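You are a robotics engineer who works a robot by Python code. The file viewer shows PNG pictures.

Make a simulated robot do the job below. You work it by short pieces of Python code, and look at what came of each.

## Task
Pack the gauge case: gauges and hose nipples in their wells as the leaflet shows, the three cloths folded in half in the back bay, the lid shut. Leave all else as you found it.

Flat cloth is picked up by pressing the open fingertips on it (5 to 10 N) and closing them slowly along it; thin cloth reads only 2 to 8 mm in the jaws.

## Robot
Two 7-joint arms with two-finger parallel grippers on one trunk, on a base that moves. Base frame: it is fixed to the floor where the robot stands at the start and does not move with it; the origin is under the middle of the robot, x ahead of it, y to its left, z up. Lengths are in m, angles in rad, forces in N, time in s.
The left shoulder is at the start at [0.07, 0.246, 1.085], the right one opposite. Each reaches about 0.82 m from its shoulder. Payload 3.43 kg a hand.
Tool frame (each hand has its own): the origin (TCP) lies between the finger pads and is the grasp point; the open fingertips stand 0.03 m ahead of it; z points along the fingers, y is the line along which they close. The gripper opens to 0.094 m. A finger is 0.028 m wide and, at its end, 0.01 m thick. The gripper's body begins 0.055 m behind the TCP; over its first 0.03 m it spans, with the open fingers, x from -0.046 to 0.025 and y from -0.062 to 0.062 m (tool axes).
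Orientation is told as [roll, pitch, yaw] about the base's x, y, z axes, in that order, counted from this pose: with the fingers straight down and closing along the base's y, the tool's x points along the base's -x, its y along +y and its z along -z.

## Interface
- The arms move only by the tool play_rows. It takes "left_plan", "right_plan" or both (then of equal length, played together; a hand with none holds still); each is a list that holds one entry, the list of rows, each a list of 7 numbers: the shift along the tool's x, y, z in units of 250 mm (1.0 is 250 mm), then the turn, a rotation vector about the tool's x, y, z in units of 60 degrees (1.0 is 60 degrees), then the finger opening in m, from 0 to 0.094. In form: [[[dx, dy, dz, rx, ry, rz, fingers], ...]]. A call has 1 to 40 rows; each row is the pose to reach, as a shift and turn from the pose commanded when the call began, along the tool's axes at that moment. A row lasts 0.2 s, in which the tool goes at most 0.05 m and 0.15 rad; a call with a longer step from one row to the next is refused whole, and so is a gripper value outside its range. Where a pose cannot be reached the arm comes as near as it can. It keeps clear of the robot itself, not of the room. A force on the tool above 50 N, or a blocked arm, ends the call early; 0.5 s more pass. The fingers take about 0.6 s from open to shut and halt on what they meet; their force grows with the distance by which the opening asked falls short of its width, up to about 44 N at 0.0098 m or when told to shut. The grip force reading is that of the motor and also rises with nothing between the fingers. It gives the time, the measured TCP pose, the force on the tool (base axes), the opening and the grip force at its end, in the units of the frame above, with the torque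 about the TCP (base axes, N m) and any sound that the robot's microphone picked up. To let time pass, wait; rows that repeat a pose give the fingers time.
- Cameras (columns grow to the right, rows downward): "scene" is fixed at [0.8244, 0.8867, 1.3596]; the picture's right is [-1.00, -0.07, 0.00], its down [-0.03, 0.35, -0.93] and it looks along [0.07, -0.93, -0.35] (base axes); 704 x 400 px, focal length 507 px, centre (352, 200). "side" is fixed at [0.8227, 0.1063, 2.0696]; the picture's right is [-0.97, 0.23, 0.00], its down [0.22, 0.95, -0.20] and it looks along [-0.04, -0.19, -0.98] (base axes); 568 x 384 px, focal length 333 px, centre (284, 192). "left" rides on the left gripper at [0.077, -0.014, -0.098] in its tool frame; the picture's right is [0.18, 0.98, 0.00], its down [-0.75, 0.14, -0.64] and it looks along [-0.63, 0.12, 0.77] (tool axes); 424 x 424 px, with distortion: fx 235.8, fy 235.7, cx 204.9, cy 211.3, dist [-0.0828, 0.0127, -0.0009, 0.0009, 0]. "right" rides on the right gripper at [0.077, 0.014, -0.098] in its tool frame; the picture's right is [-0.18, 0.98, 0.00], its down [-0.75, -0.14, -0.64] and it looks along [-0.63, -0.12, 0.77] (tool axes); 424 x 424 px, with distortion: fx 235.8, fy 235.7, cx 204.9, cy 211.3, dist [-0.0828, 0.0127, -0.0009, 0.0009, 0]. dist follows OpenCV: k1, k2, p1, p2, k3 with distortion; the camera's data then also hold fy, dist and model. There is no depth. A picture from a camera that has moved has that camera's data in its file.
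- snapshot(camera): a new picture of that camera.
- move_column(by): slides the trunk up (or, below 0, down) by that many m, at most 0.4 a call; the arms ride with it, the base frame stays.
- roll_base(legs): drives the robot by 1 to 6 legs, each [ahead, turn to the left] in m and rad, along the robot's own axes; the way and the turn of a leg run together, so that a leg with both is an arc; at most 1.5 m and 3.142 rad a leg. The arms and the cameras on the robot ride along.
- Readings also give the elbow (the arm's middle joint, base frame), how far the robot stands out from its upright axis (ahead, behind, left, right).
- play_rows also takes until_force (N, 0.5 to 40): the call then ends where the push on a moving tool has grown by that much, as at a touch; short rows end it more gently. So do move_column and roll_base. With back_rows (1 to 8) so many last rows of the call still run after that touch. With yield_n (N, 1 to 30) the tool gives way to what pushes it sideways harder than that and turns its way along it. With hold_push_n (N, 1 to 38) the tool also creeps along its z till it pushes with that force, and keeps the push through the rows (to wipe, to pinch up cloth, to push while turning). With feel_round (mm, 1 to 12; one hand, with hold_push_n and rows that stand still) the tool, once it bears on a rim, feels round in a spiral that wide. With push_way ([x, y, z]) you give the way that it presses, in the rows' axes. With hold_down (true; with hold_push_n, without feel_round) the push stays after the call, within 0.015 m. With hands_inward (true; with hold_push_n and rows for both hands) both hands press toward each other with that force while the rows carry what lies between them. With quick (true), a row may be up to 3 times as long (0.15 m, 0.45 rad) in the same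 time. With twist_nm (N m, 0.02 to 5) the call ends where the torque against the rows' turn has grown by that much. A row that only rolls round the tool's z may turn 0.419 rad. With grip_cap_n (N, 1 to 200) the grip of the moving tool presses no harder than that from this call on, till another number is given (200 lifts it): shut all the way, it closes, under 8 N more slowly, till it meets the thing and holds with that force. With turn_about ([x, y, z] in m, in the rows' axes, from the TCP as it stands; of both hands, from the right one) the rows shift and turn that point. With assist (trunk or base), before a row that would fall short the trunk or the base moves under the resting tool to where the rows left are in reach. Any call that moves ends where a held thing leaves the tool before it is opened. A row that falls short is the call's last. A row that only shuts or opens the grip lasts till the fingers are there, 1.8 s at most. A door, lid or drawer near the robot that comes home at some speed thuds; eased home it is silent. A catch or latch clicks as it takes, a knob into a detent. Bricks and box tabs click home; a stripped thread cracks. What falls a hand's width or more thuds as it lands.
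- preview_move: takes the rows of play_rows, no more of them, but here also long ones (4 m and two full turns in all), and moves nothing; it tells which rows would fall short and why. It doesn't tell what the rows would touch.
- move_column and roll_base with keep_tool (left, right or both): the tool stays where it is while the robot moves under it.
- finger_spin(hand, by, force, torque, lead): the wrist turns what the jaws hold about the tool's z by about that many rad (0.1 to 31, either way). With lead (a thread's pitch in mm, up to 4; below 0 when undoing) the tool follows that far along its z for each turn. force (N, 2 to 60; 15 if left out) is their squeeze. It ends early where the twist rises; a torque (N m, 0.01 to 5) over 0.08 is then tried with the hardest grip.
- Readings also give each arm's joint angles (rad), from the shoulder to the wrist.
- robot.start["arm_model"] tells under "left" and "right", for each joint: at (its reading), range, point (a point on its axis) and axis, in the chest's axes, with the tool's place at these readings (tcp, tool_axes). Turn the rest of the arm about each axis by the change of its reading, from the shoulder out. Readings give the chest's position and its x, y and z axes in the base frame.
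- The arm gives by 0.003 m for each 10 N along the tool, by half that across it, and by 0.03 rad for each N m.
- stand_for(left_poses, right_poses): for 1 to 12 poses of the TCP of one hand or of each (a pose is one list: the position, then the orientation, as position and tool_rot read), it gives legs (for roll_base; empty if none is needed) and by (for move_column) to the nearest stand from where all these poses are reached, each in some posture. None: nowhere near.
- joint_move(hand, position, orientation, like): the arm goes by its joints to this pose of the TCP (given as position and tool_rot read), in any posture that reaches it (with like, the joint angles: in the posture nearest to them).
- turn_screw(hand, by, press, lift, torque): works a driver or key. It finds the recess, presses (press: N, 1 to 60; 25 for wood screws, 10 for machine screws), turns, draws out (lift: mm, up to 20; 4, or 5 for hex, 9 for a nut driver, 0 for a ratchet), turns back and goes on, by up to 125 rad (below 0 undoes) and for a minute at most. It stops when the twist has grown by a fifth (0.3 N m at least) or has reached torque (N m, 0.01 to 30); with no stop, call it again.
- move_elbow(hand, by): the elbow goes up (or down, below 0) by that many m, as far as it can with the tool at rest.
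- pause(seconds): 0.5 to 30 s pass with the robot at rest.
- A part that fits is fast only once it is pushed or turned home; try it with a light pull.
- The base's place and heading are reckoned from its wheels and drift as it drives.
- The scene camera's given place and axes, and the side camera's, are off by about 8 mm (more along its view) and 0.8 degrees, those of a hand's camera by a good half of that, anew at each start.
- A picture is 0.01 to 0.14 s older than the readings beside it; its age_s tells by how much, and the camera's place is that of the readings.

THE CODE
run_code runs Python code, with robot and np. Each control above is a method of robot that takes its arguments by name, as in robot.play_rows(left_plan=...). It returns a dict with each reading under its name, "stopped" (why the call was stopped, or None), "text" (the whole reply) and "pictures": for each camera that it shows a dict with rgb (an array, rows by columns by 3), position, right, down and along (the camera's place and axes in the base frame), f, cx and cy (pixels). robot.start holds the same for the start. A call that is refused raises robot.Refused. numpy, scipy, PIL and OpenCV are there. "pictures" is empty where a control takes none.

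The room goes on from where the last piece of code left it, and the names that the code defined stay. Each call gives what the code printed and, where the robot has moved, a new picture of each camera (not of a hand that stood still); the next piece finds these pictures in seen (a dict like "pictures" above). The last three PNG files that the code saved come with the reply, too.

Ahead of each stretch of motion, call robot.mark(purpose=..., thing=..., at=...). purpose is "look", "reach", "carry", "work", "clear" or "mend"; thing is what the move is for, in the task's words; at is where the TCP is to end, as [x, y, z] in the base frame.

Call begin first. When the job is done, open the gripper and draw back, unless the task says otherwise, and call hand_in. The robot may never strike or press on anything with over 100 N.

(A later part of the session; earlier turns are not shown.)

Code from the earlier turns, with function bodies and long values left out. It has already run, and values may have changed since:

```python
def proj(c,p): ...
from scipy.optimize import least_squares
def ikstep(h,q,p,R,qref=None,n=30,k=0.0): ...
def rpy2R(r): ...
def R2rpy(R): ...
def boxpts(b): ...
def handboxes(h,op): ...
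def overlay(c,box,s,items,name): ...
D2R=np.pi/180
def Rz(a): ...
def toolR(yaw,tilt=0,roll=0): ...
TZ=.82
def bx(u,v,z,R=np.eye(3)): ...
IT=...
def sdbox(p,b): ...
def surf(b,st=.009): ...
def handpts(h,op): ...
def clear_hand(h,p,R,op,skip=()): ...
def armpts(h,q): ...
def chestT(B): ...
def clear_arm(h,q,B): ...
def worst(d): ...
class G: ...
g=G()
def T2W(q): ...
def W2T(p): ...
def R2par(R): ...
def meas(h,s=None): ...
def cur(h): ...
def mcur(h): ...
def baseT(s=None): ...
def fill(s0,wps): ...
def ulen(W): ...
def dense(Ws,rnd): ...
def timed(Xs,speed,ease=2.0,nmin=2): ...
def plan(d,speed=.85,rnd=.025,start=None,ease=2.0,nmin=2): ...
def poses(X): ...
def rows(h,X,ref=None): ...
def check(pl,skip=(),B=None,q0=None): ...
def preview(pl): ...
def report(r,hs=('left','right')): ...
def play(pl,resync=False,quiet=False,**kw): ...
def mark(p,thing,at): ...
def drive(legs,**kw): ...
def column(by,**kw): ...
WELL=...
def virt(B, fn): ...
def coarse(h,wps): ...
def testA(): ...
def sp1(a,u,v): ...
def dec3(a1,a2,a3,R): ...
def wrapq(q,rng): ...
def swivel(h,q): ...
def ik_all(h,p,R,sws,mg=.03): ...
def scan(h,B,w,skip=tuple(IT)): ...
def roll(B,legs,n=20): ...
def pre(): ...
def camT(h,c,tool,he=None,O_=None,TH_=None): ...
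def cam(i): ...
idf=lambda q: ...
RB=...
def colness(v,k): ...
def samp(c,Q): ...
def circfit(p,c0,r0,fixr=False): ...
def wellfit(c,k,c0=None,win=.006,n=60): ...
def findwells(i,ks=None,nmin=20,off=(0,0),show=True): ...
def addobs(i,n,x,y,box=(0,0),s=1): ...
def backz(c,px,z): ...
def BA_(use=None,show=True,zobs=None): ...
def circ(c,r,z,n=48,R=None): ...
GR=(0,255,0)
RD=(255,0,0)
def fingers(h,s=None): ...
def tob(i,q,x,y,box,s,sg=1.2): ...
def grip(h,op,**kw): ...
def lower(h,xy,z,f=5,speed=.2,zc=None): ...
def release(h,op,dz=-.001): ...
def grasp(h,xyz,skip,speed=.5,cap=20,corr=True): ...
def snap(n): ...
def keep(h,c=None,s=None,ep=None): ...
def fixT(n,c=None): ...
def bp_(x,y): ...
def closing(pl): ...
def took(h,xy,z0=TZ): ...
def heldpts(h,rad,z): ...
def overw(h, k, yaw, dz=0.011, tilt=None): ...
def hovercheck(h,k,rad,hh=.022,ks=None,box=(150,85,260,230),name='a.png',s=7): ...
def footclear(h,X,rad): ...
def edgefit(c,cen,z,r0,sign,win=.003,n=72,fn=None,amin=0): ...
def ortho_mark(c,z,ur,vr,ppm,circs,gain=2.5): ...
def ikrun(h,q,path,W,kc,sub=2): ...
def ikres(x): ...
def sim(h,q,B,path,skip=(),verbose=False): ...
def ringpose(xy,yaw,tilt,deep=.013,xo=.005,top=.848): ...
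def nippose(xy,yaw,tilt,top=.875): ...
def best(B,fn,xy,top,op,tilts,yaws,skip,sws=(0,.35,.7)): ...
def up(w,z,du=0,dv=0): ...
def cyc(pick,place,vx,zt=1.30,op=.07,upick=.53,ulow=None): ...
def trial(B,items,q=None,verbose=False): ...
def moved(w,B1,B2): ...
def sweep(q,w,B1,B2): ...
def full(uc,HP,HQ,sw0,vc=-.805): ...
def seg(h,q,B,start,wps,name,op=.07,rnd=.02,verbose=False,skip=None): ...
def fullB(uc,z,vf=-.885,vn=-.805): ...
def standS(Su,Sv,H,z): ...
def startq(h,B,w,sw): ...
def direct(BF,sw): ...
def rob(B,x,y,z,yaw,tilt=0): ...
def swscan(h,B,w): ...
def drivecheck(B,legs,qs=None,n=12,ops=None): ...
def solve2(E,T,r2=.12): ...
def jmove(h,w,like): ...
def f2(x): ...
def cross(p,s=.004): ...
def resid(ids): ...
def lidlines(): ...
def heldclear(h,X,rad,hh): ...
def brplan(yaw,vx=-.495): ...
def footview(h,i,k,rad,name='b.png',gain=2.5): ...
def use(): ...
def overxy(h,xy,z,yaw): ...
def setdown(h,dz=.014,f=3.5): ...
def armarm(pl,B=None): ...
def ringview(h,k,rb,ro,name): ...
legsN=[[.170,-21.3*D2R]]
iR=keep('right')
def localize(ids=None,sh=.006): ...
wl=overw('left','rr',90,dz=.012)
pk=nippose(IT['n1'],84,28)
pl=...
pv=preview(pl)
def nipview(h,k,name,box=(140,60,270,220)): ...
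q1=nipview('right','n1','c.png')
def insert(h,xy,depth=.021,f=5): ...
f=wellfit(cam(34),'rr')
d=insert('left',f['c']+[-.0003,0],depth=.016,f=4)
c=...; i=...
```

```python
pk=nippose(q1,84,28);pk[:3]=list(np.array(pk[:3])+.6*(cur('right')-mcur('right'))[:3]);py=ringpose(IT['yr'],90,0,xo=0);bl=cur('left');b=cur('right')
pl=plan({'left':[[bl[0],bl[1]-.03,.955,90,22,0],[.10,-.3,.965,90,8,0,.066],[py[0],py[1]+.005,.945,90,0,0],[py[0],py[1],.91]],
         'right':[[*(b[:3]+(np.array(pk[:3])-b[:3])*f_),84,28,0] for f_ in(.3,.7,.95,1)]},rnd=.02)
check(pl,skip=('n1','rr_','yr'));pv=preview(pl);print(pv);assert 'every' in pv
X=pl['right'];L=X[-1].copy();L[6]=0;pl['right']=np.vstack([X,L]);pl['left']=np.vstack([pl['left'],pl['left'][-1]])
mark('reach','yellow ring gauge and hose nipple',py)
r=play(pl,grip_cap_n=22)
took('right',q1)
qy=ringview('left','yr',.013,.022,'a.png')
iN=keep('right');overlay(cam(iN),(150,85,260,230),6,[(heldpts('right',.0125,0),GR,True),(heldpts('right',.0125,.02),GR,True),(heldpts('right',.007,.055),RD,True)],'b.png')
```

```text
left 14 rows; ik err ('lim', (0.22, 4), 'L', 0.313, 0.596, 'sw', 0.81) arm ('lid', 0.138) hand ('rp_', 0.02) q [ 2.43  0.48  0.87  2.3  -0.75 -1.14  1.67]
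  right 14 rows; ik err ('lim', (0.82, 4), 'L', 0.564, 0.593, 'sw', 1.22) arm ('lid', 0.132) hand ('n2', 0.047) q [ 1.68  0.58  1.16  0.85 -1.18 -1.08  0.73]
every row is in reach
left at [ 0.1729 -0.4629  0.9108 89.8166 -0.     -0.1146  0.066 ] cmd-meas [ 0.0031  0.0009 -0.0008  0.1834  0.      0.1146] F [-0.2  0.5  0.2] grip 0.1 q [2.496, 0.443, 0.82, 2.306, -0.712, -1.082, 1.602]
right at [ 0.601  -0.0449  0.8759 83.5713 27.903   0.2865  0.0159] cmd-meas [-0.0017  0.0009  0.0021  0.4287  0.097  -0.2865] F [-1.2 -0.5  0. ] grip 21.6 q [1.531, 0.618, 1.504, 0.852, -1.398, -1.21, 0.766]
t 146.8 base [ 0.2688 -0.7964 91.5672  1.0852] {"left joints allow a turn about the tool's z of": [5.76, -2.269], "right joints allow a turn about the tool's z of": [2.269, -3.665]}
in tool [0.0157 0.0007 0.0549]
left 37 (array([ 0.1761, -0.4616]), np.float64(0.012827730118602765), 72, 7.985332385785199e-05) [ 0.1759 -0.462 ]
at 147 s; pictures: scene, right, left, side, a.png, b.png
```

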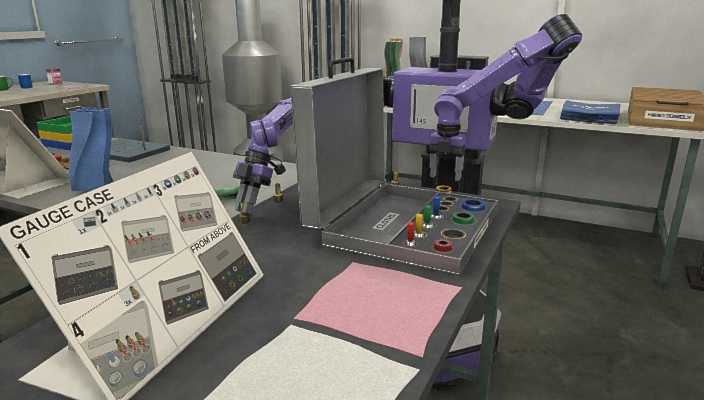

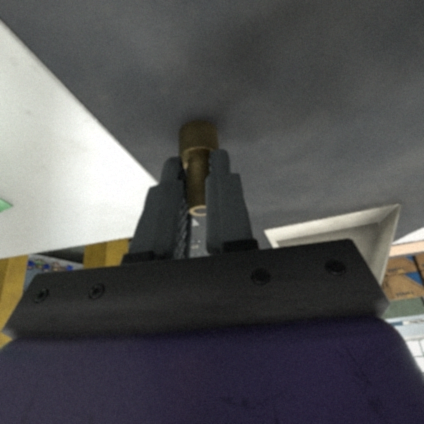

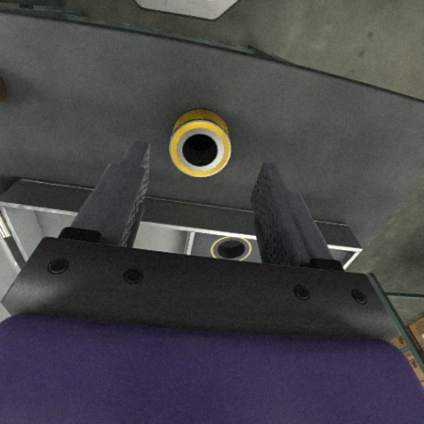

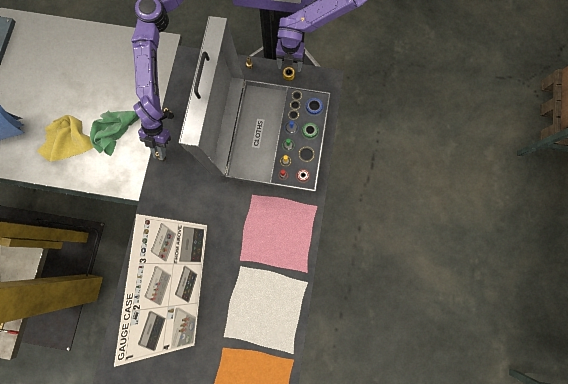

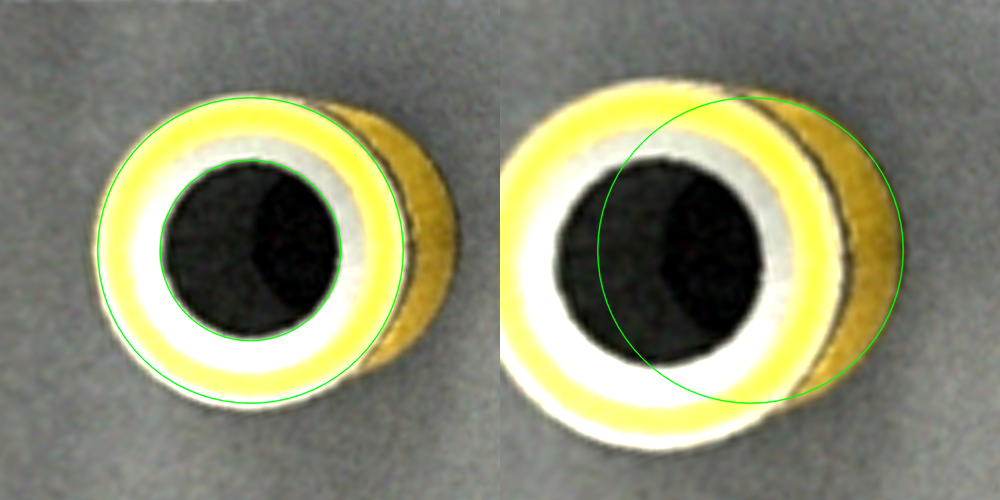

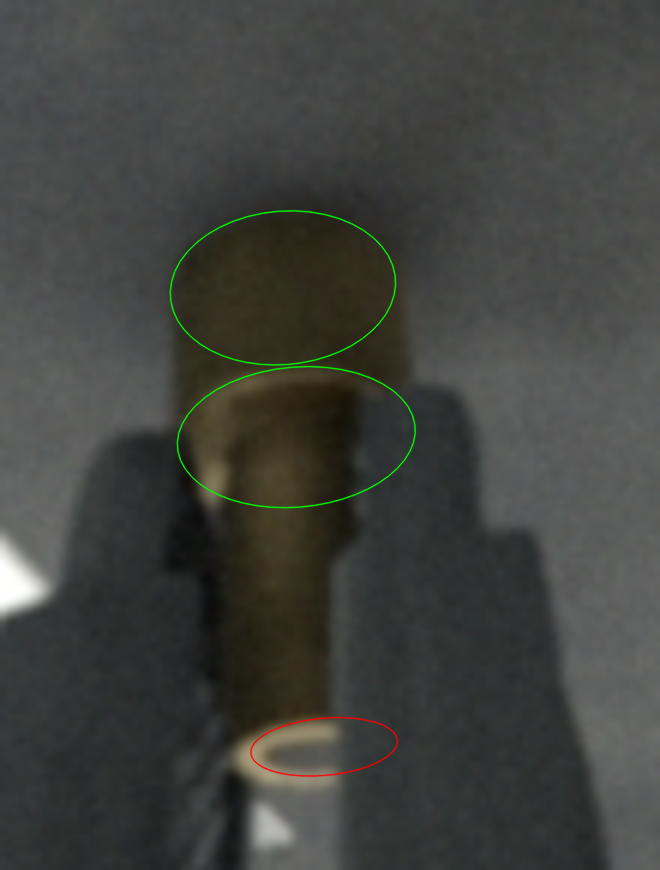

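```python
py=ringpose(qy,90,0,deep=.0115,xo=0)
r=grasp('left',py[:3],('yr',),cap=27);assert .042<r['left_opening']<.047
took('left',qy);IT.pop('yr');IT.pop('n1')
wl=overw('left','yr',90,dz=.012);bl=cur('left');b=cur('right')
pl=plan({'left':[[bl[0],bl[1],.93],[.08,-.36,.955],[wl[0],wl[1]-.01,.955,*wl[3:]],wl],
         'right':[[b[0],b[1]-.015,.935],[.615,-.14,.965,85,25],[.65,-.30,.965,88,21],[.655,-.33,.965,89,20]]},rnd=.016,speed=.75)
check(pl);pv=preview(pl);print(pv,heldclear('left',pl['left'],.022,.028),heldclear('right',pl['right'],.0125,.02));assert 'every' in pv
mark('carry','yellow ring gauge',[wl[0],wl[1],.883])
r=play(pl)
iY=hovercheck('left','yr',.022,hh=.028,box=(140,70,270,230),s=5,ks=['yr','rp','yp','gp']);footview('left',iY,'yr',.022)
```

```text
left 4 rows; ik err ('lim', (0.22, 4), 'L', 0.313, 0.316, 'sw', 0.71) arm ('lid', 0.133) hand ('case', 0.068) q [ 2.4   0.35  0.77  2.28 -0.86 -0.95  1.65]
left at [ 0.1751 -0.4614  0.8664 89.8166 -0.      0.      0.0446] cmd-meas [ 0.0032  0.0005 -0.0005  0.1834  0.      0.    ] F [ 0.3  0.4 -0.2] grip 27.0 q [2.403, 0.365, 0.763, 2.293, -0.867, -0.951, 1.641]
t 149.6 base [ 0.2689 -0.7962 91.5672  1.0852] {'left_mean force': [-0.03, 0.38, 0.17], 'right_mean force': [-1.58, 0.06, -0.12], "left joints allow a turn about the tool's z of": [5.585, -2.618]}
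in tool [ 0.0001 -0.0011  0.0464]
  left 15 rows; ik err ('lim', (0.22, 4), 'L', 0.315, 0.601, 'sw', 0.89) arm ('lid', 0.133) hand ('bp_', 0.047) q [ 1.86  0.24  0.88  0.76 -0.42 -1.65  0.83]
  right 15 rows; ik err ('lim', (0.39, 4), 'L', 0.359, 0.591, 'sw', 1.65) arm ('lid', 0.135) hand ('n2', 0.052) q [ 1.98  1.6   1.35  2.12 -1.14 -1.73  1.1 ]
every row is in reach [('case', 0.006), ('bp_', 0.032), ('br_', 0.041)] [('n2', 0.033), ('lid', 0.194), ('case', 0.249)]
left at [ 0.0524 -0.1321  0.9111 89.8166 -0.1146  0.      0.0446] cmd-meas [ 0.0016 -0.0007  0.0003  0.1834  0.1146 -0.    ] F [ 0.  -0.1 -1.9] grip 27.1 q [1.873, 0.223, 0.819, 0.761, -0.372, -1.63, 0.803]
right at [ 0.6553 -0.3304  0.963  88.6133 19.7097 -0.      0.0158] cmd-meas [-0.0003  0.0004  0.002   0.3867  0.2903  0.    ] F [-0.6  0.5 -1.7] grip 21.1 q [1.854, 1.602, 1.466, 2.122, -1.143, -1.724, 1.105]
t 153.2 base [ 0.2689 -0.7956 91.5725  1.0854] {"left joints allow a turn about the tool's z of": [4.014, -2.443], "right joints allow a turn about the tool's z of": [1.92, -4.014]}
39 yr d(mm) [0.1 0.4] r 28.7 28 0.07
39 yp d(mm) [0.  0.1] r 19.4 36 0.07
39 gp d(mm) [-0.   0.2] r 22.8 50 0.05
pic 39 foot-well mm [-1.6  0.6 11.7]
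px per mm 7.894
at 153 s; pictures: scene, right, left, side, a.png, b.png
```

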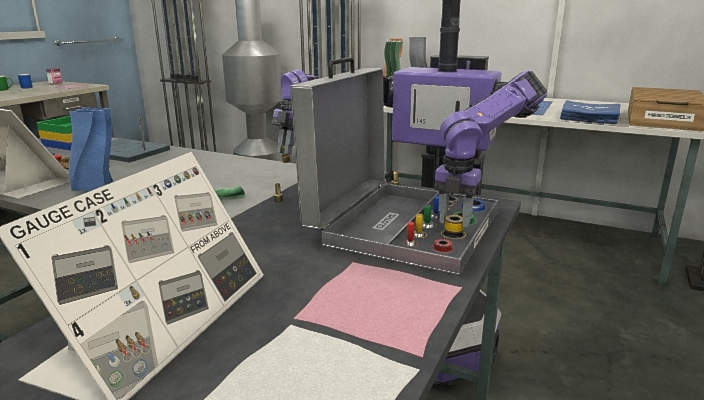

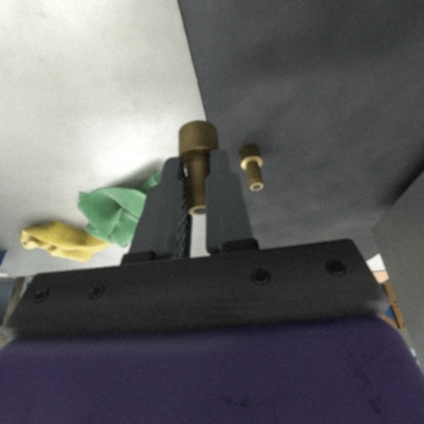

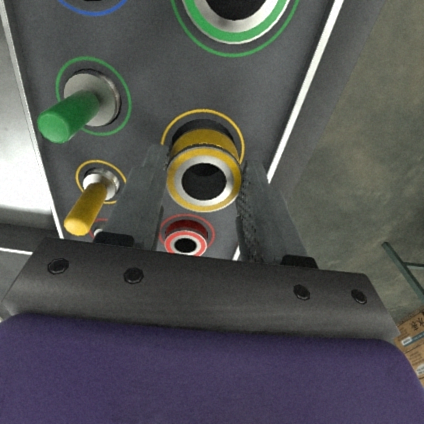

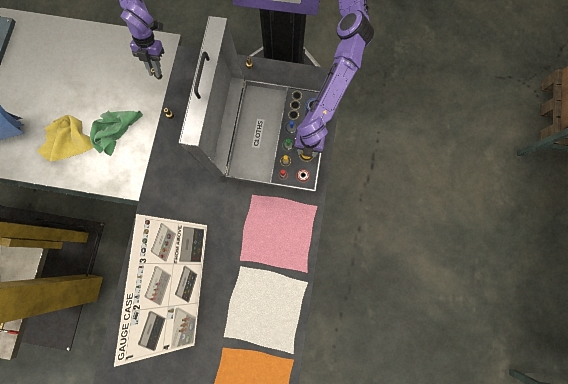

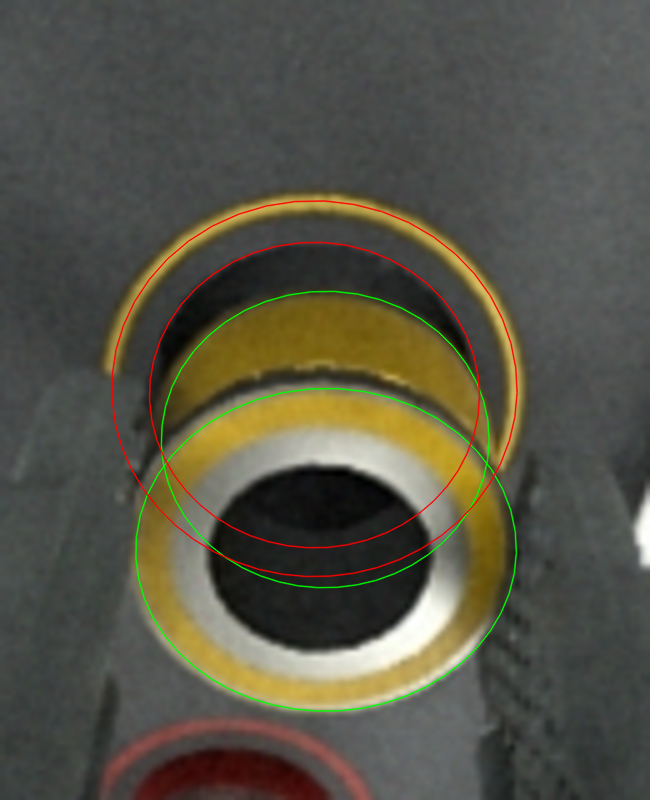

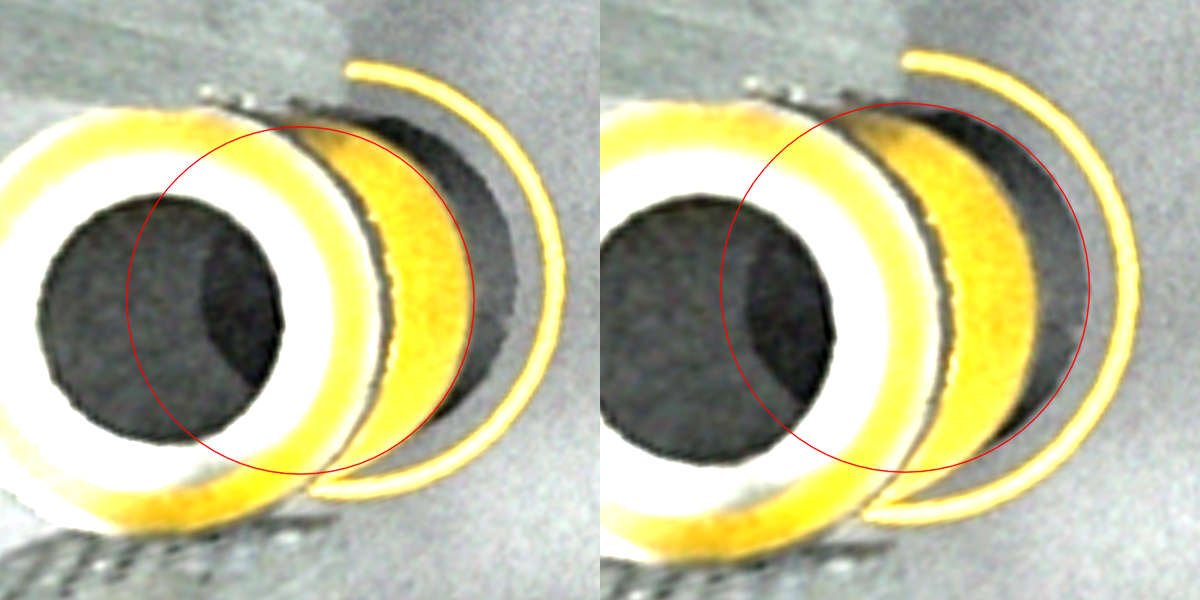

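```python
c=cam(iY);foot=heldpts('left',.01,0).mean(0);e_=edgefit(c,foot,foot[2]+.028,.0128,1);f=wellfit(c,'yr');print(e_,foot,f['c'])
dlt=e_[0]-foot[:2];print(dlt*1e3)
d=insert('left',f['c']-dlt,depth=.019,f=4)
if d>.007:
    mark('clear','yellow ring gauge',cur('left')+[0,0,.07,0,0,0,0])
    r=grip('left',.058)
    i=keep('left');c=cam(i)
    for z in(.864,.866,.868): print(z,edgefit(c,f['c'],z,.0128,1))
    print(f['c']);IT['yr_']=(*WELL['yr'],.022,.046)
```

```text
(array([ 0.0531, -0.1324]), np.float64(0.012858353232008212), 72, 7.668422223220853e-05) [ 0.0524 -0.1324  0.8647] [ 0.0541 -0.1326]
[ 0.7078 -0.042 ]
resync left [-0.0005  0.0012  0.0037]
STOPPED: stopped in row 5 (left hand): the force on the tool changed by as much as was asked; the commanded pose now lies on the row's line, as far along as the tool got
left at [ 0.0531 -0.1317  0.8844 89.8166 -0.1146  0.      0.0446] cmd-meas [0. 0. 0. 0. 0. 0.] F [-0.3  0.2 -1.8] grip 27.3 q [1.833, 0.213, 0.799, 0.754, -0.391, -1.571, 0.775]
t 155.3 base [ 0.2689 -0.7959 91.5725  1.0853] {"left joints allow a turn about the tool's z of": [4.014, -2.443], 'stopped in row 5 (left hand)': "the force on the tool changed by as much as was asked; the commanded pose now lies on the row's line, as far along as the tool got"}
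depth in well 0.015 foot-target mm [-0.3  0.6]
left at [ 0.0528 -0.1328  0.8843 89.8166 -0.1146  0.      0.0576] cmd-meas [0.0003 0.0011 0.0001 0.     0.     0.    ] F [-0.3  0.1  0.2] grip 0.1 q [1.836, 0.218, 0.798, 0.764, -0.393, -1.566, 0.777]
t 155.9 base [ 0.2689 -0.7962 91.5672  1.0854] {'left_mean force': [-0.24, 0.16, -0.49], 'right_mean force': [-0.82, 0.44, -1.78], "left joints allow a turn about the tool's z of": [4.014, -2.443]}
0.864 (array([ 0.0535, -0.1306]), np.float64(0.013045531100930017), 72, 7.817416338388029e-05)
0.866 (array([ 0.0538, -0.1319]), np.float64(0.012822463954653035), 72, 7.661239570953295e-05)
0.868 (array([ 0.054 , -0.1332]), np.float64(0.012599424279170037), 72, 7.513384236366049e-05)
[ 0.0541 -0.1326]
at 156 s; pictures: scene, left, side
```

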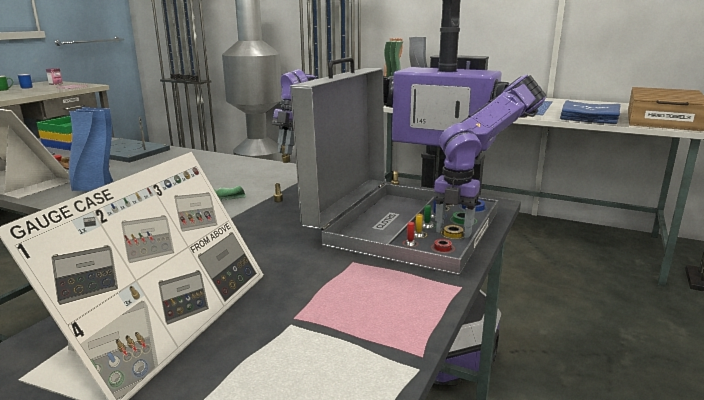

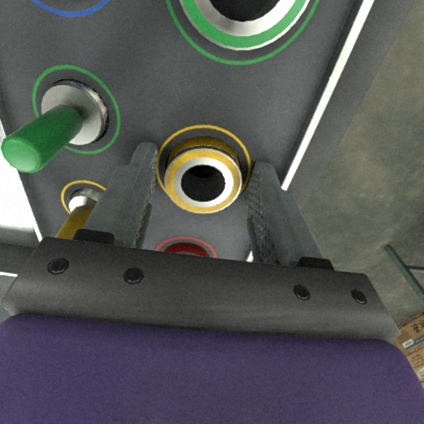

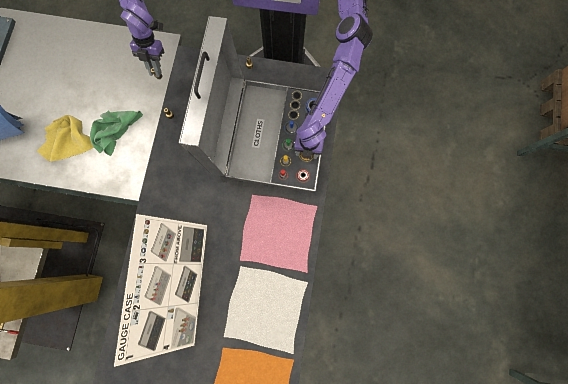

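```python
bl=cur('left');pn=nippose(IT['n3'],85,0);pn[:2]=IT['n3'][:2];print(np.round(pn,3))
pl=plan({'left':[[bl[0],bl[1]-.005,.96],[.12,-.38,.965,88,0,0,.036],[pn[0]-.03,pn[1]-.005,.955,85],[pn[0],pn[1],.925]]},rnd=.02)
check(pl,skip=('yr_',));pv=preview(pl);print(pv,armarm(pl));assert 'every' in pv
mark('reach','hose nipple',pn)
r=play(pl)
q3=nipview('left','n3','a.png',(150,80,260,210))
```

```text
[ 0.341 -0.477  0.879 85.     0.     0.   ]
  left 16 rows; ik err ('lim', (0.34, 2), 'L', 0.365, 0.602, 'sw', 0.62) arm ('lid', 0.031) hand ('gp_', 0.019) q [ 2.4  -0.06  1.09  1.9  -0.47 -1.13  1.68]
every row is in reach 0.139
left at [ 0.3398 -0.4788  0.9256 84.7172  0.1719  0.      0.0362] cmd-meas [ 0.0015  0.0023 -0.0006  0.2828 -0.1719  0.    ] F [-0.4  0.4  0.1] grip 0.0 q [2.464, -0.084, 1.065, 1.918, -0.417, -1.079, 1.618]
t 159.6 base [ 0.269  -0.7963 91.5746  1.0853] {"left joints allow a turn about the tool's z of": [5.76, -1.396]}
left 41 (array([ 0.3411, -0.4769]), np.float64(0.00473326010798293), 72, 6.054536637320683e-05) [ 0.3414 -0.4766]
at 160 s; pictures: scene, left, side, a.png
```

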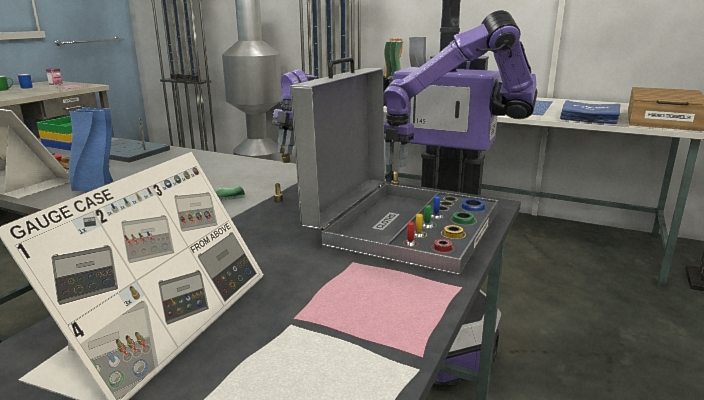

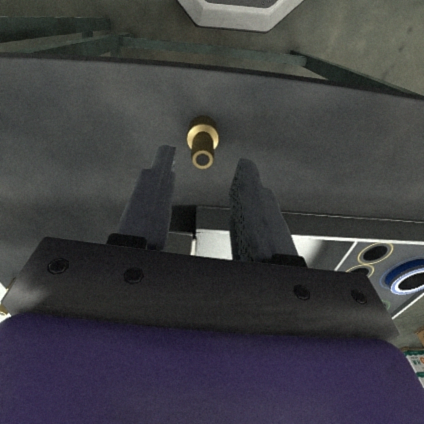

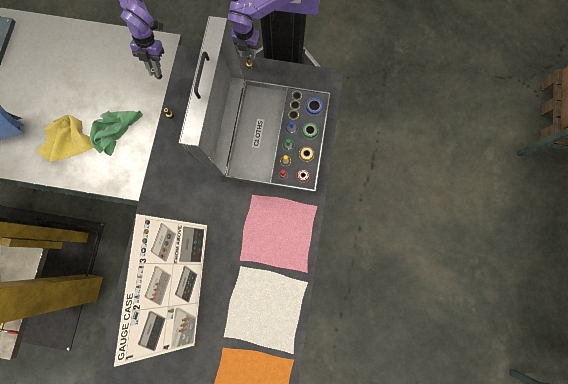

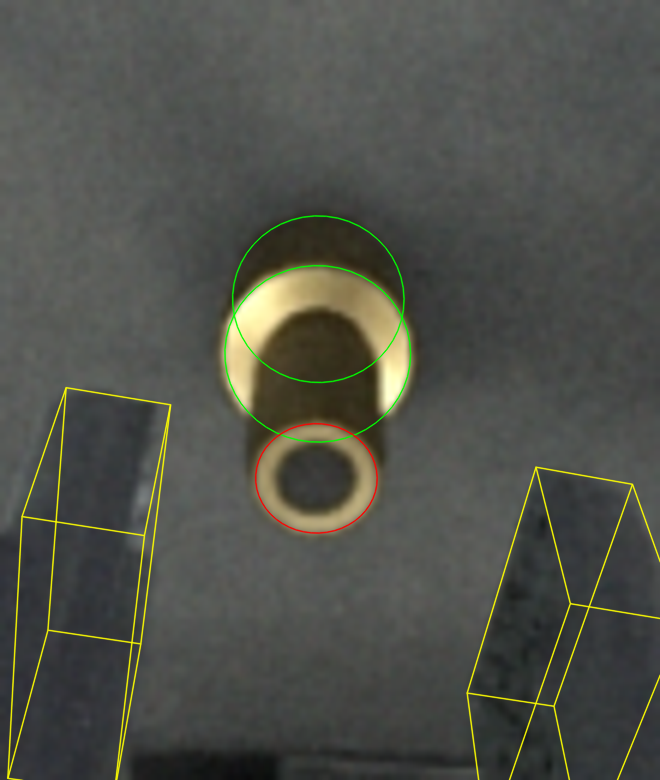

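```python
r=grasp('left',[q3[0],q3[1],.879],('n3',),cap=22);assert .012<r['left_opening']<.019
took('left',q3);IT.pop('n3')
wl=overw('left','n_a',90,dz=.011);bl=cur('left')
pl=plan({'left':[[bl[0]-.01,bl[1],.945],[.2,-.40,.95,88],[wl[0]+.003,wl[1]-.01,.945,*wl[3:]],wl]},rnd=.016,speed=.75)
check(pl);pv=preview(pl);print(pv,heldclear('left',pl['left'],.013,.02));assert 'every' in pv
mark('carry','hose nipple',[wl[0],wl[1],.896])
r=play(pl)
i3=hovercheck('left','n_a',.013,hh=.02,box=(150,85,260,220),s=6,ks=['n_a','n_b','n_c','br','gr']);footview('left',i3,'n_a',.013)
```

```text
left 4 rows; ik err ('lim', (0.25, 2), 'L', 0.412, 0.413, 'sw', 0.57) arm ('lid', 0.03) hand ('lid', 0.033) q [ 2.36 -0.15  1.01  1.9  -0.54 -0.98  1.65]
left at [ 0.3406 -0.4769  0.8791 84.7172  0.1146 -0.1146  0.016 ] cmd-meas [ 0.0016  0.0016 -0.0005  0.2828 -0.1146  0.1146] F [-0.7  0.1  0.4] grip 19.9 q [2.393, -0.155, 1.0, 1.915, -0.52, -0.96, 1.621]
t 162.0 base [ 0.269  -0.7962 91.5672  1.0851] {'left_mean force': [-0.09, 0.39, 0.21], 'right_mean force': [-1.17, 0.23, -1.7], "left joints allow a turn about the tool's z of": [5.76, -0.524]}
in tool [ 0.0001 -0.0004  0.0591]
  left 12 rows; ik err ('lim', (0.26, 2), 'L', 0.383, 0.463, 'sw', 0.86) arm ('lid', 0.03) hand ('lid', 0.029) q [ 2.22  0.44  0.82  1.67 -0.59 -1.36  1.23]
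every row is in reach [('case', 0.005), ('bp_', 0.03), ('br_', 0.043)]
left at [ 0.1273 -0.2842  0.9233 89.8739  0.1146 -0.      0.0159] cmd-meas [ 0.0009  0.0014 -0.0002  0.1261  0.     -0.1146] F [ 0.3  0.  -0.8] grip 19.8 q [2.279, 0.4, 0.745, 1.681, -0.539, -1.3, 1.171]
t 164.9 base [ 0.269  -0.7963 91.5725  1.0848] {"left joints allow a turn about the tool's z of": [5.061, -2.618]}
42 n_a d(mm) [ 0.2 -0.6] r 19.1 23 0.09
42 n_b d(mm) [ 0.1 -0.5] r 19.3 38 0.03
42 n_c d(mm) [ 0.1 -0.4] r 19.3 24 0.04
42 br d(mm) [ 0.3 -0.4] r 36.2 37 0.26
42 gr d(mm) [0.6 0.6] r 33.6 20 0.22
pic 42 foot-well mm [-1.  -1.4 11.2]
px per mm 10.344
at 165 s; pictures: scene, left, side, a.png, b.png
```

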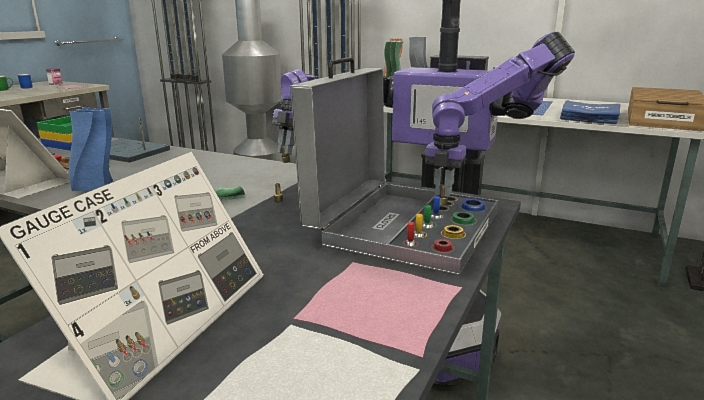

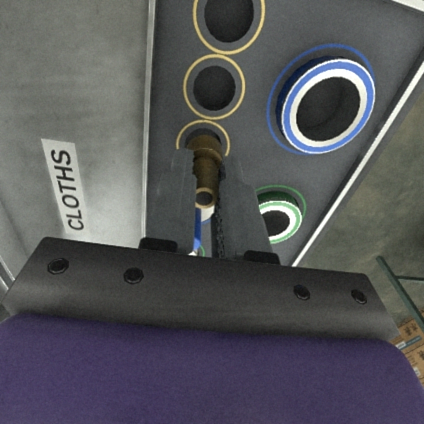

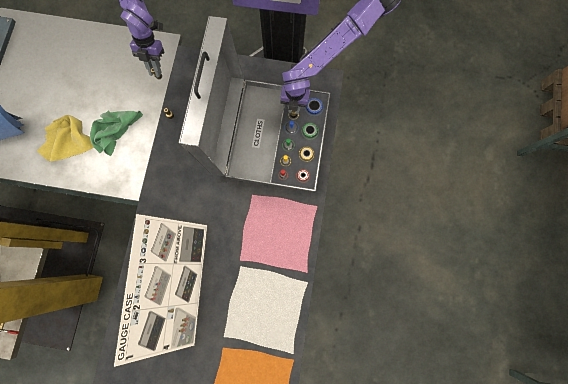

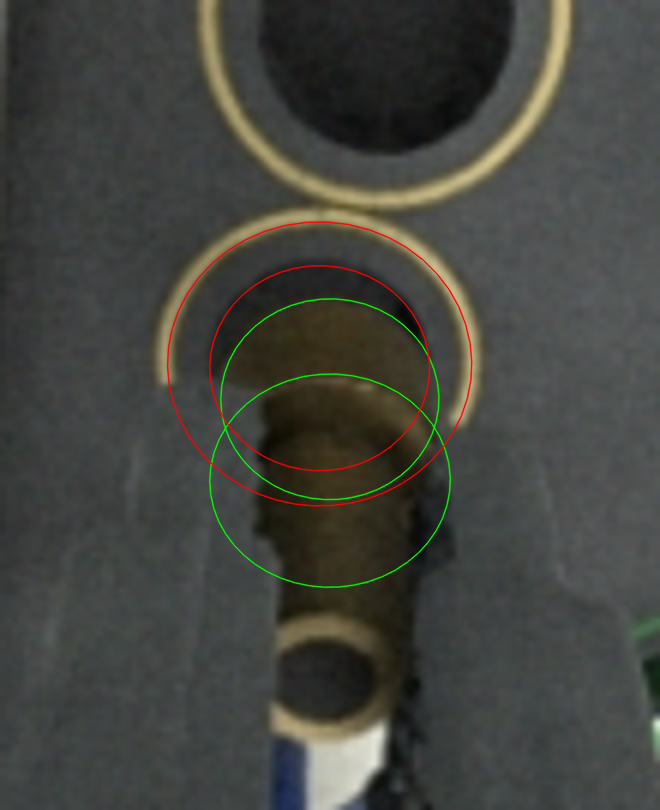

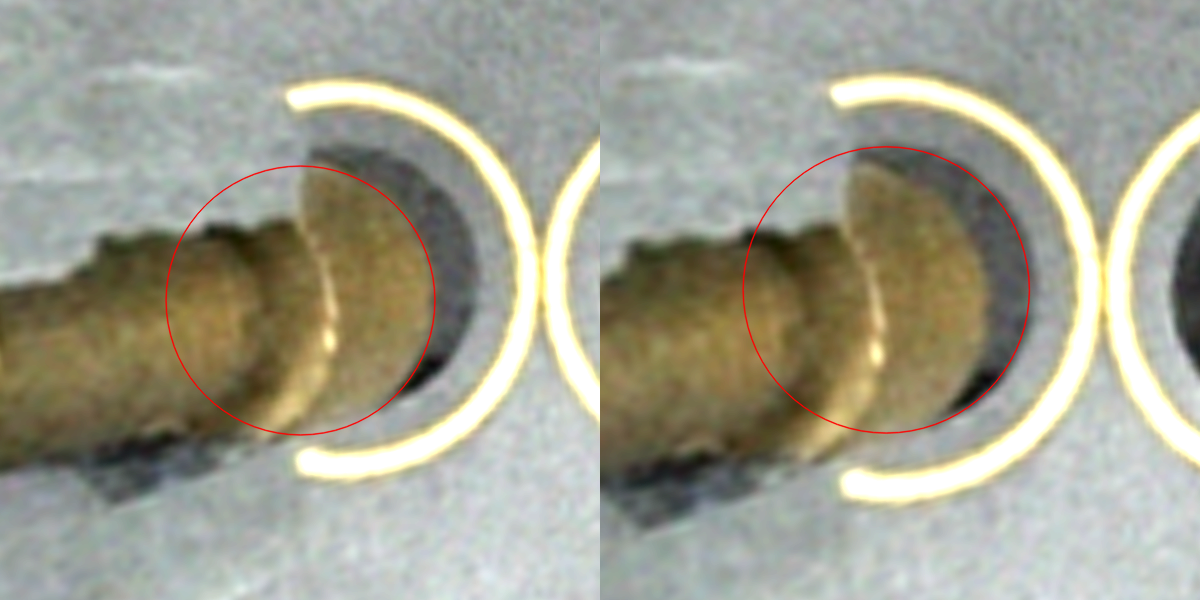

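```python
for k in('gr','br'): g.pics[i3]['arcs'].pop(k,None)
f=wellfit(cam(i3),'n_a')
d=insert('left',f['c']-[.0004,.0002],depth=.02,f=4)
if d>.012:
    mark('clear','hose nipple',cur('left')+[0,0,.07,0,0,0,0])
    r=grip('left',.034);IT['na_']=(*WELL['n_a'],.009,.072)
```

```text
resync left [-0.0005  0.      0.0054]
STOPPED: stopped in row 5 (left hand): the force on the tool changed by as much as was asked; the commanded pose now lies on the row's line, as far along as the tool got
left at [ 0.1279 -0.2832  0.8973 89.8166 -0.      0.      0.0159] cmd-meas [0. 0. 0. 0. 0. 0.] F [ 0.3 -0.2 -0.8] grip 19.2 q [2.239, 0.379, 0.721, 1.679, -0.579, -1.232, 1.157]
t 166.9 base [ 0.2689 -0.796  91.5672  1.0847] {"left joints allow a turn about the tool's z of": [5.061, -2.618], 'stopped in row 5 (left hand)': "the force on the tool changed by as much as was asked; the commanded pose now lies on the row's line, as far along as the tool got"}
depth in well 0.0148 foot-target mm [-0.1  0.2]
left at [ 0.128  -0.2841  0.8972 89.8739  0.1146 -0.      0.0339] cmd-meas [-0.      0.0009  0.0001 -0.0573 -0.1146  0.    ] F [-0.1  0.5 -0.1] grip 0.0 q [2.241, 0.379, 0.719, 1.682, -0.581, -1.23, 1.157]
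t 167.7 base [ 0.2689 -0.7961 91.5672  1.0848] {'left_mean force': [-0.04, 0.0, -0.29], 'right_mean force': [-1.05, -0.21, -1.67], "left joints allow a turn about the tool's z of": [5.061, -2.618]}
at 168 s; pictures: scene, left, side
```

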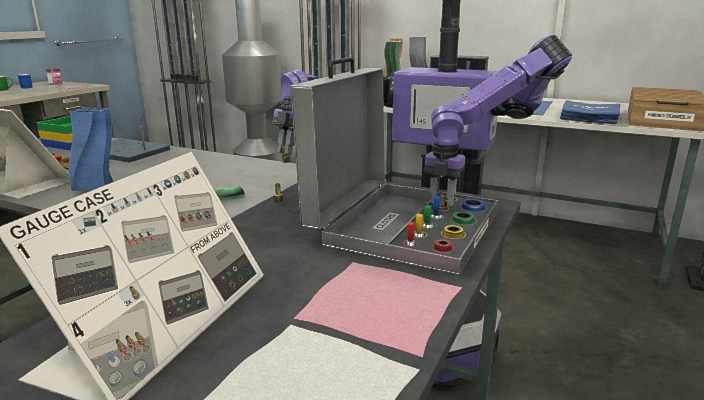

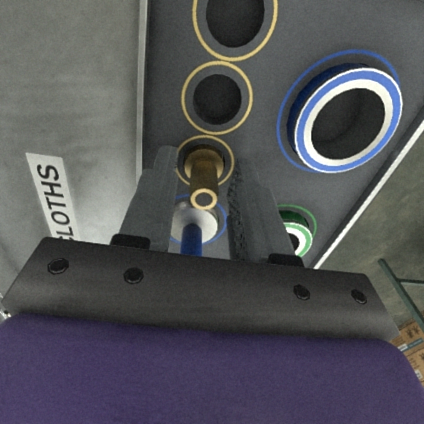

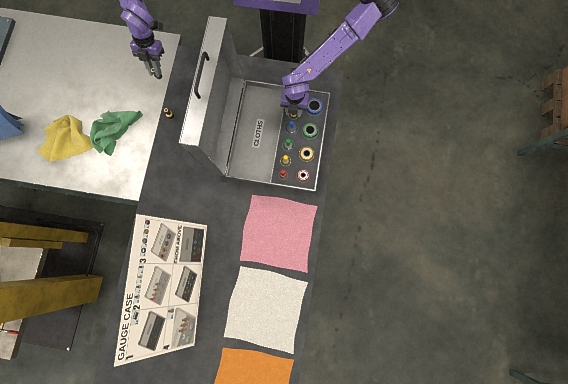

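```python
B=baseT();bl=cur('left');wl=rob(B,.38,.20,1.0,-90,0)
pl=plan({'left':[[bl[0],bl[1]-.003,.965,88],[*wl,.06]]},rnd=.02)
q=check(pl,skip=('na_',));pv=preview(pl);print(pv,np.round(wl,3));assert 'every' in pv
legsF=[[-.185,19.5*D2R]];drivecheck(B,legsF,{'left':q,'right':np.array(g.st['right_joint angles'])})
r=play(pl)
mark('carry','hose nipple',overw('right','n_b',100))
r=drive(legsF);g.ep=5;g.EP[5]=(g.O.copy(),g.TH)
iR=keep('right');iL=keep('left')
c=cam(iR);overlay(c,(0,0,424,280),3,[(circ(g.PT['nip2'],.007,.875),GR,True),(circ(g.PT['nip2'],.0125,.82),GR,True)]+lidlines()+cross(g.PT['case far-right']),'a.png')
overlay(cam(iL),(0,0,424,280),3,cross(g.PT['table nr'])+cross(g.PT['case near-right top'])+cross(g.PT['case far-right'])+[(circ(WELL[k],RB[k],g.ZW),GR,True) for k in('n_c','n_b','br')],'b.png')
```

```text
left 16 rows; ik err ('lim', (0.28, 4), 'L', 0.331, 0.462, 'sw', 1.32) arm ('case', 0.165) hand ('br_', 0.028) q [ 2.3   1.05  1.15  2.23 -0.57 -1.88  0.12]
every row is in reach [ 0.059 -0.422  1.     1.567  0.     0.   ]
end [  0.305  -0.977 111.067] {'base': 0.013, 'chest': 0.171, 'left hand br_': 0.11, 'right arm lid': 0.096, 'right hand n2': 0.111, 'right hand lid': 0.066}
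left at [ 0.0578 -0.4225  0.9996  1.4665  0.2865 -0.      0.0609] cmd-meas [ 0.0008  0.0008  0.0004  0.1007 -0.2865  0.    ] F [-0.1  0.1 -0.1] grip 0.1 q [2.491, 1.007, 0.948, 2.234, -0.555, -1.752, 0.017]
t 171.3 base [ 0.269  -0.7961 91.5672  1.0843] {"left joints allow a turn about the tool's z of": [3.84, -3.316]}
left at [-0.0186 -0.6972  0.9991 21.4054  0.2865  0.      0.0609] cmd-meas [ 0.0005  0.001   0.0004  0.1007 -0.2865  0.    ] F [-0.2  0.2  0. ] grip 0.1 q [2.492, 1.009, 0.946, 2.236, -0.555, -1.752, 0.019]
right at [  0.513   -0.4072   0.9625 108.495   19.7097   0.       0.0158] cmd-meas [-0.0009  0.0006  0.0022  0.3864  0.1757  0.0008] F [-0.8 -0.6 -2. ] grip 21.5 q [1.855, 1.604, 1.466, 2.122, -1.141, -1.728, 1.105]
t 173.5 base [  0.3067  -0.9762 111.4167   1.0843]
at 173 s; pictures: scene, right, left, side, a.png, b.png
```

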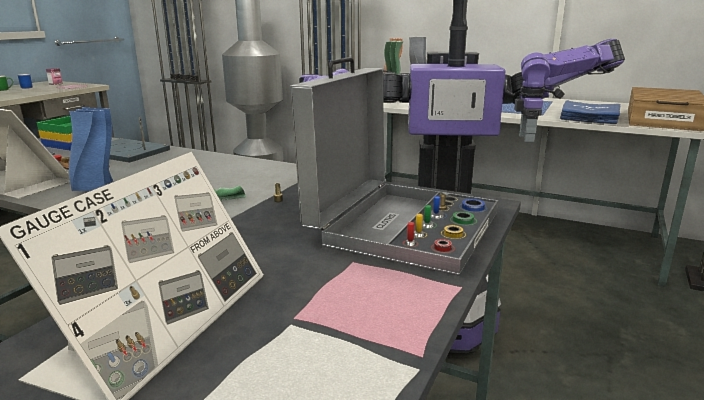

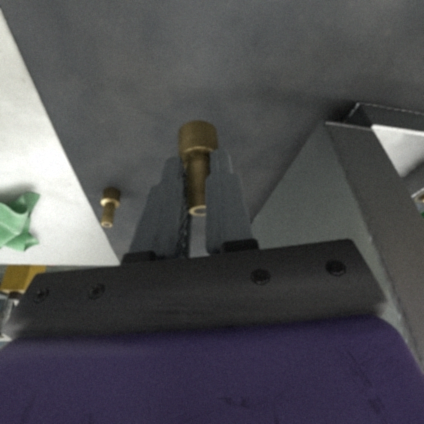

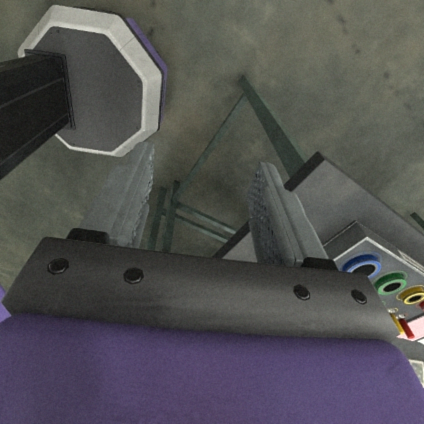

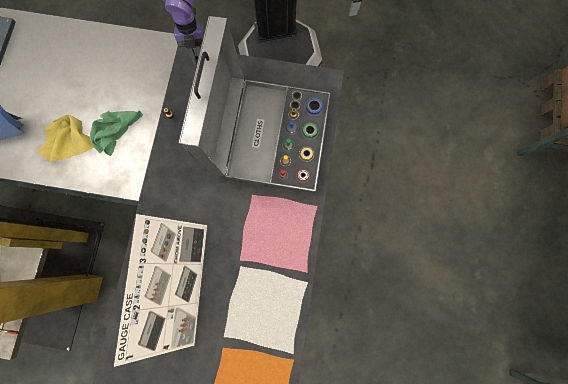

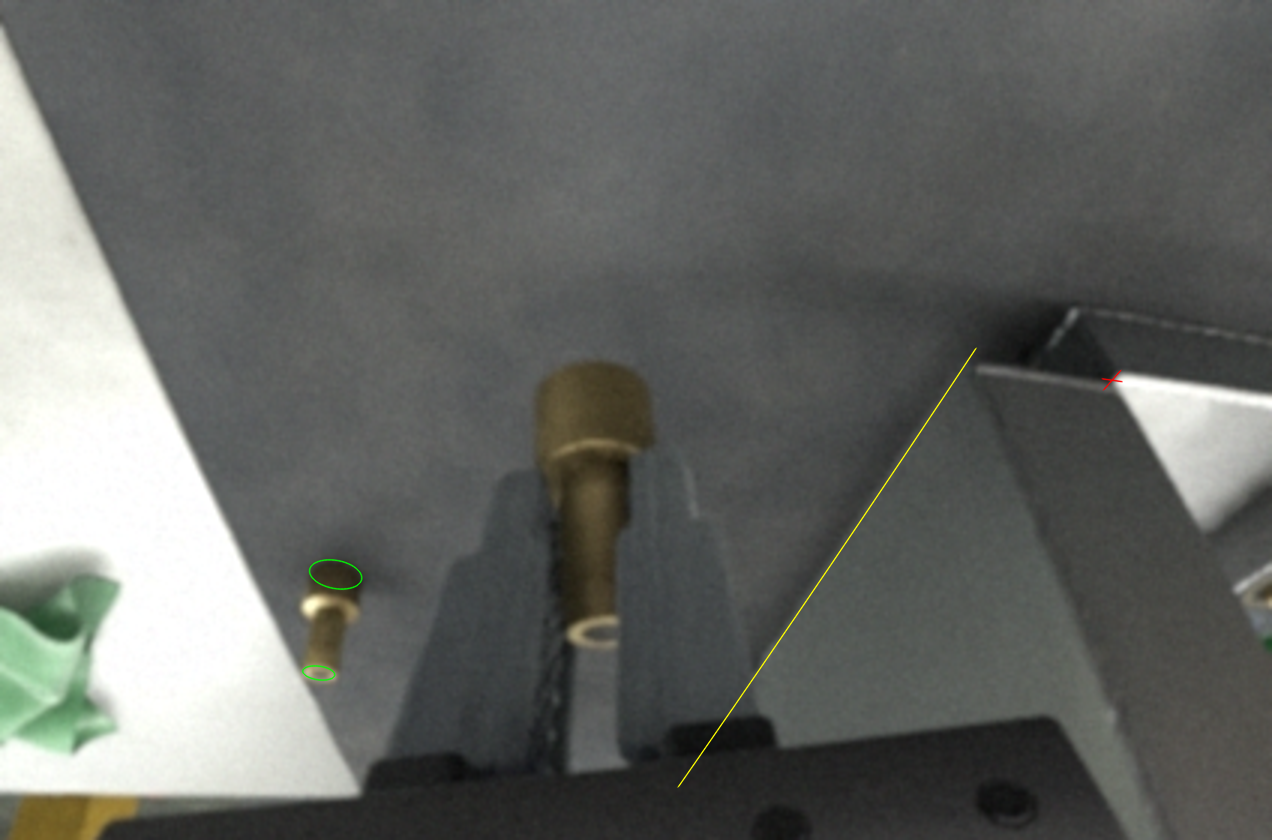

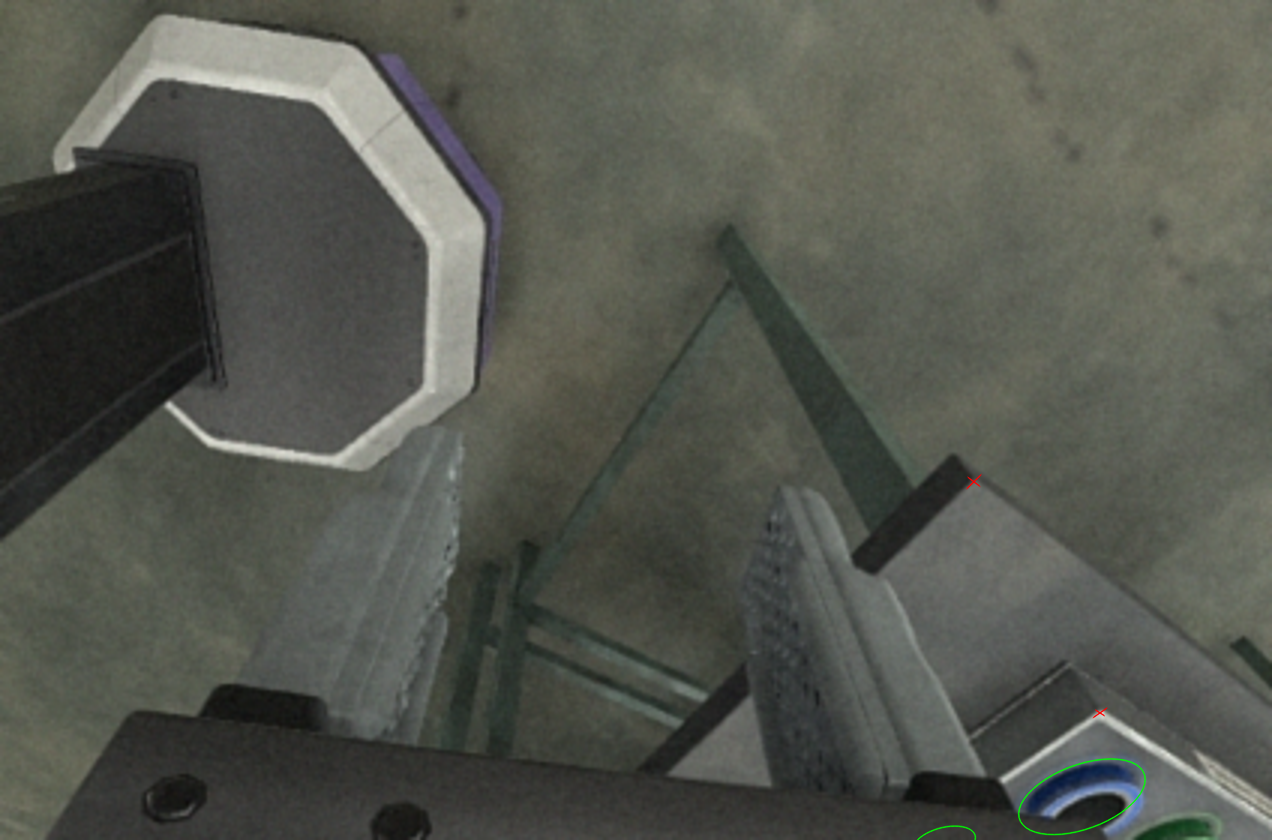

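```python
wr=overw('right','n_b',88,dz=.012);b=cur('right')
pl=plan({'right':[[.495,-.485,.955,105,8],[.30,-.495,.955,98,8],[.16,-.46,.955,90,20],[wr[0],wr[1]-.015,.945,*wr[3:]],wr]},rnd=.016,speed=.8)
check(pl);pv=preview(pl);print(pv,heldclear('right',pl['right'],.013,.02),armarm(pl));assert 'every' in pv
```

```text
right 16 rows; ik err ('lim', (0.24, 4), 'L', 0.318, 0.552, 'sw', 1.07) arm ('lid', 0.05) hand ('na_', 0.02) q [ 1.87  0.17  1.11  1.18 -1.21 -1.45  1.86]
every row is in reach [('case', 0.006), ('na_', 0.019), ('br_', 0.031)] 0.145
at 173 s; pictures: scene, side
```

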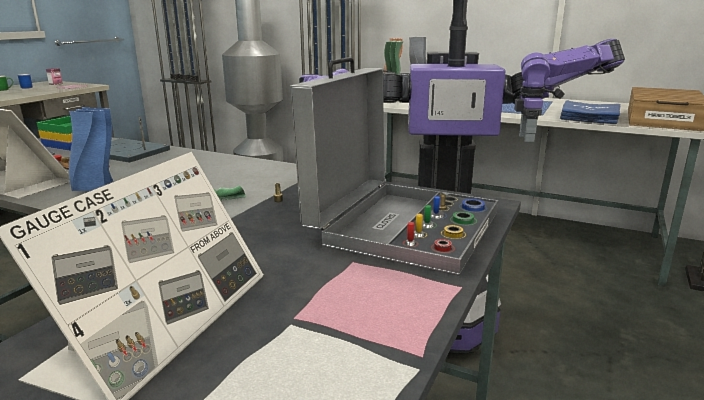

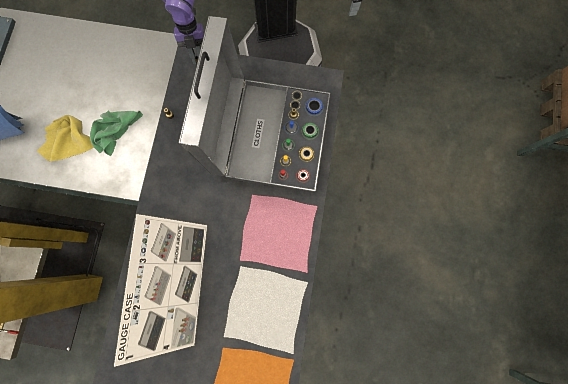

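```python
def levelcheck(h,X,sws=(1.2,1.55,1.75)):
    B=baseT();c,Rb=chestT(B);o=9
    for p,R,op in poses(X):
        for s,q in ik_all(h,(p-c)@Rb,Rb.T@R,sws)[0]:
            if q[5]<0 and abs(q[2])<2.2: o=min(o,worst(clear_arm(h,q,B))[1])
    return o
lc=levelcheck('right',pl['right']);print(lc);assert lc>.022
r=play(pl)
i4=hovercheck('right','n_b',.013,hh=.02,box=(150,75,260,225),s=6,ks=['n_b','n_c']);footview('right',i4,'n_b',.013)
```

```text
0.038
right at [ 0.1292 -0.3343  0.9181 87.4101 27.6739  0.4011  0.0158] cmd-meas [-0.001  -0.0013  0.0028  0.5899  0.2292 -0.1146] F [-1.5 -0.3 -1.3] grip 21.3 q [1.684, 0.229, 1.4, 1.171, -1.395, -1.651, 1.908]
t 177.4 base [  0.3064  -0.9767 111.4225   1.084 ] {"right joints allow a turn about the tool's z of": [1.047, -4.887]}
45 n_b d(mm) [-0.  -1.2] r 19.3 30 0.03
45 n_c d(mm) [ 0.  -1.2] r 19.3 38 0.03
pic 45 foot-well mm [1.  1.1 9.1]
px per mm 10.344
at 177 s; pictures: scene, right, side, a.png, b.png
```

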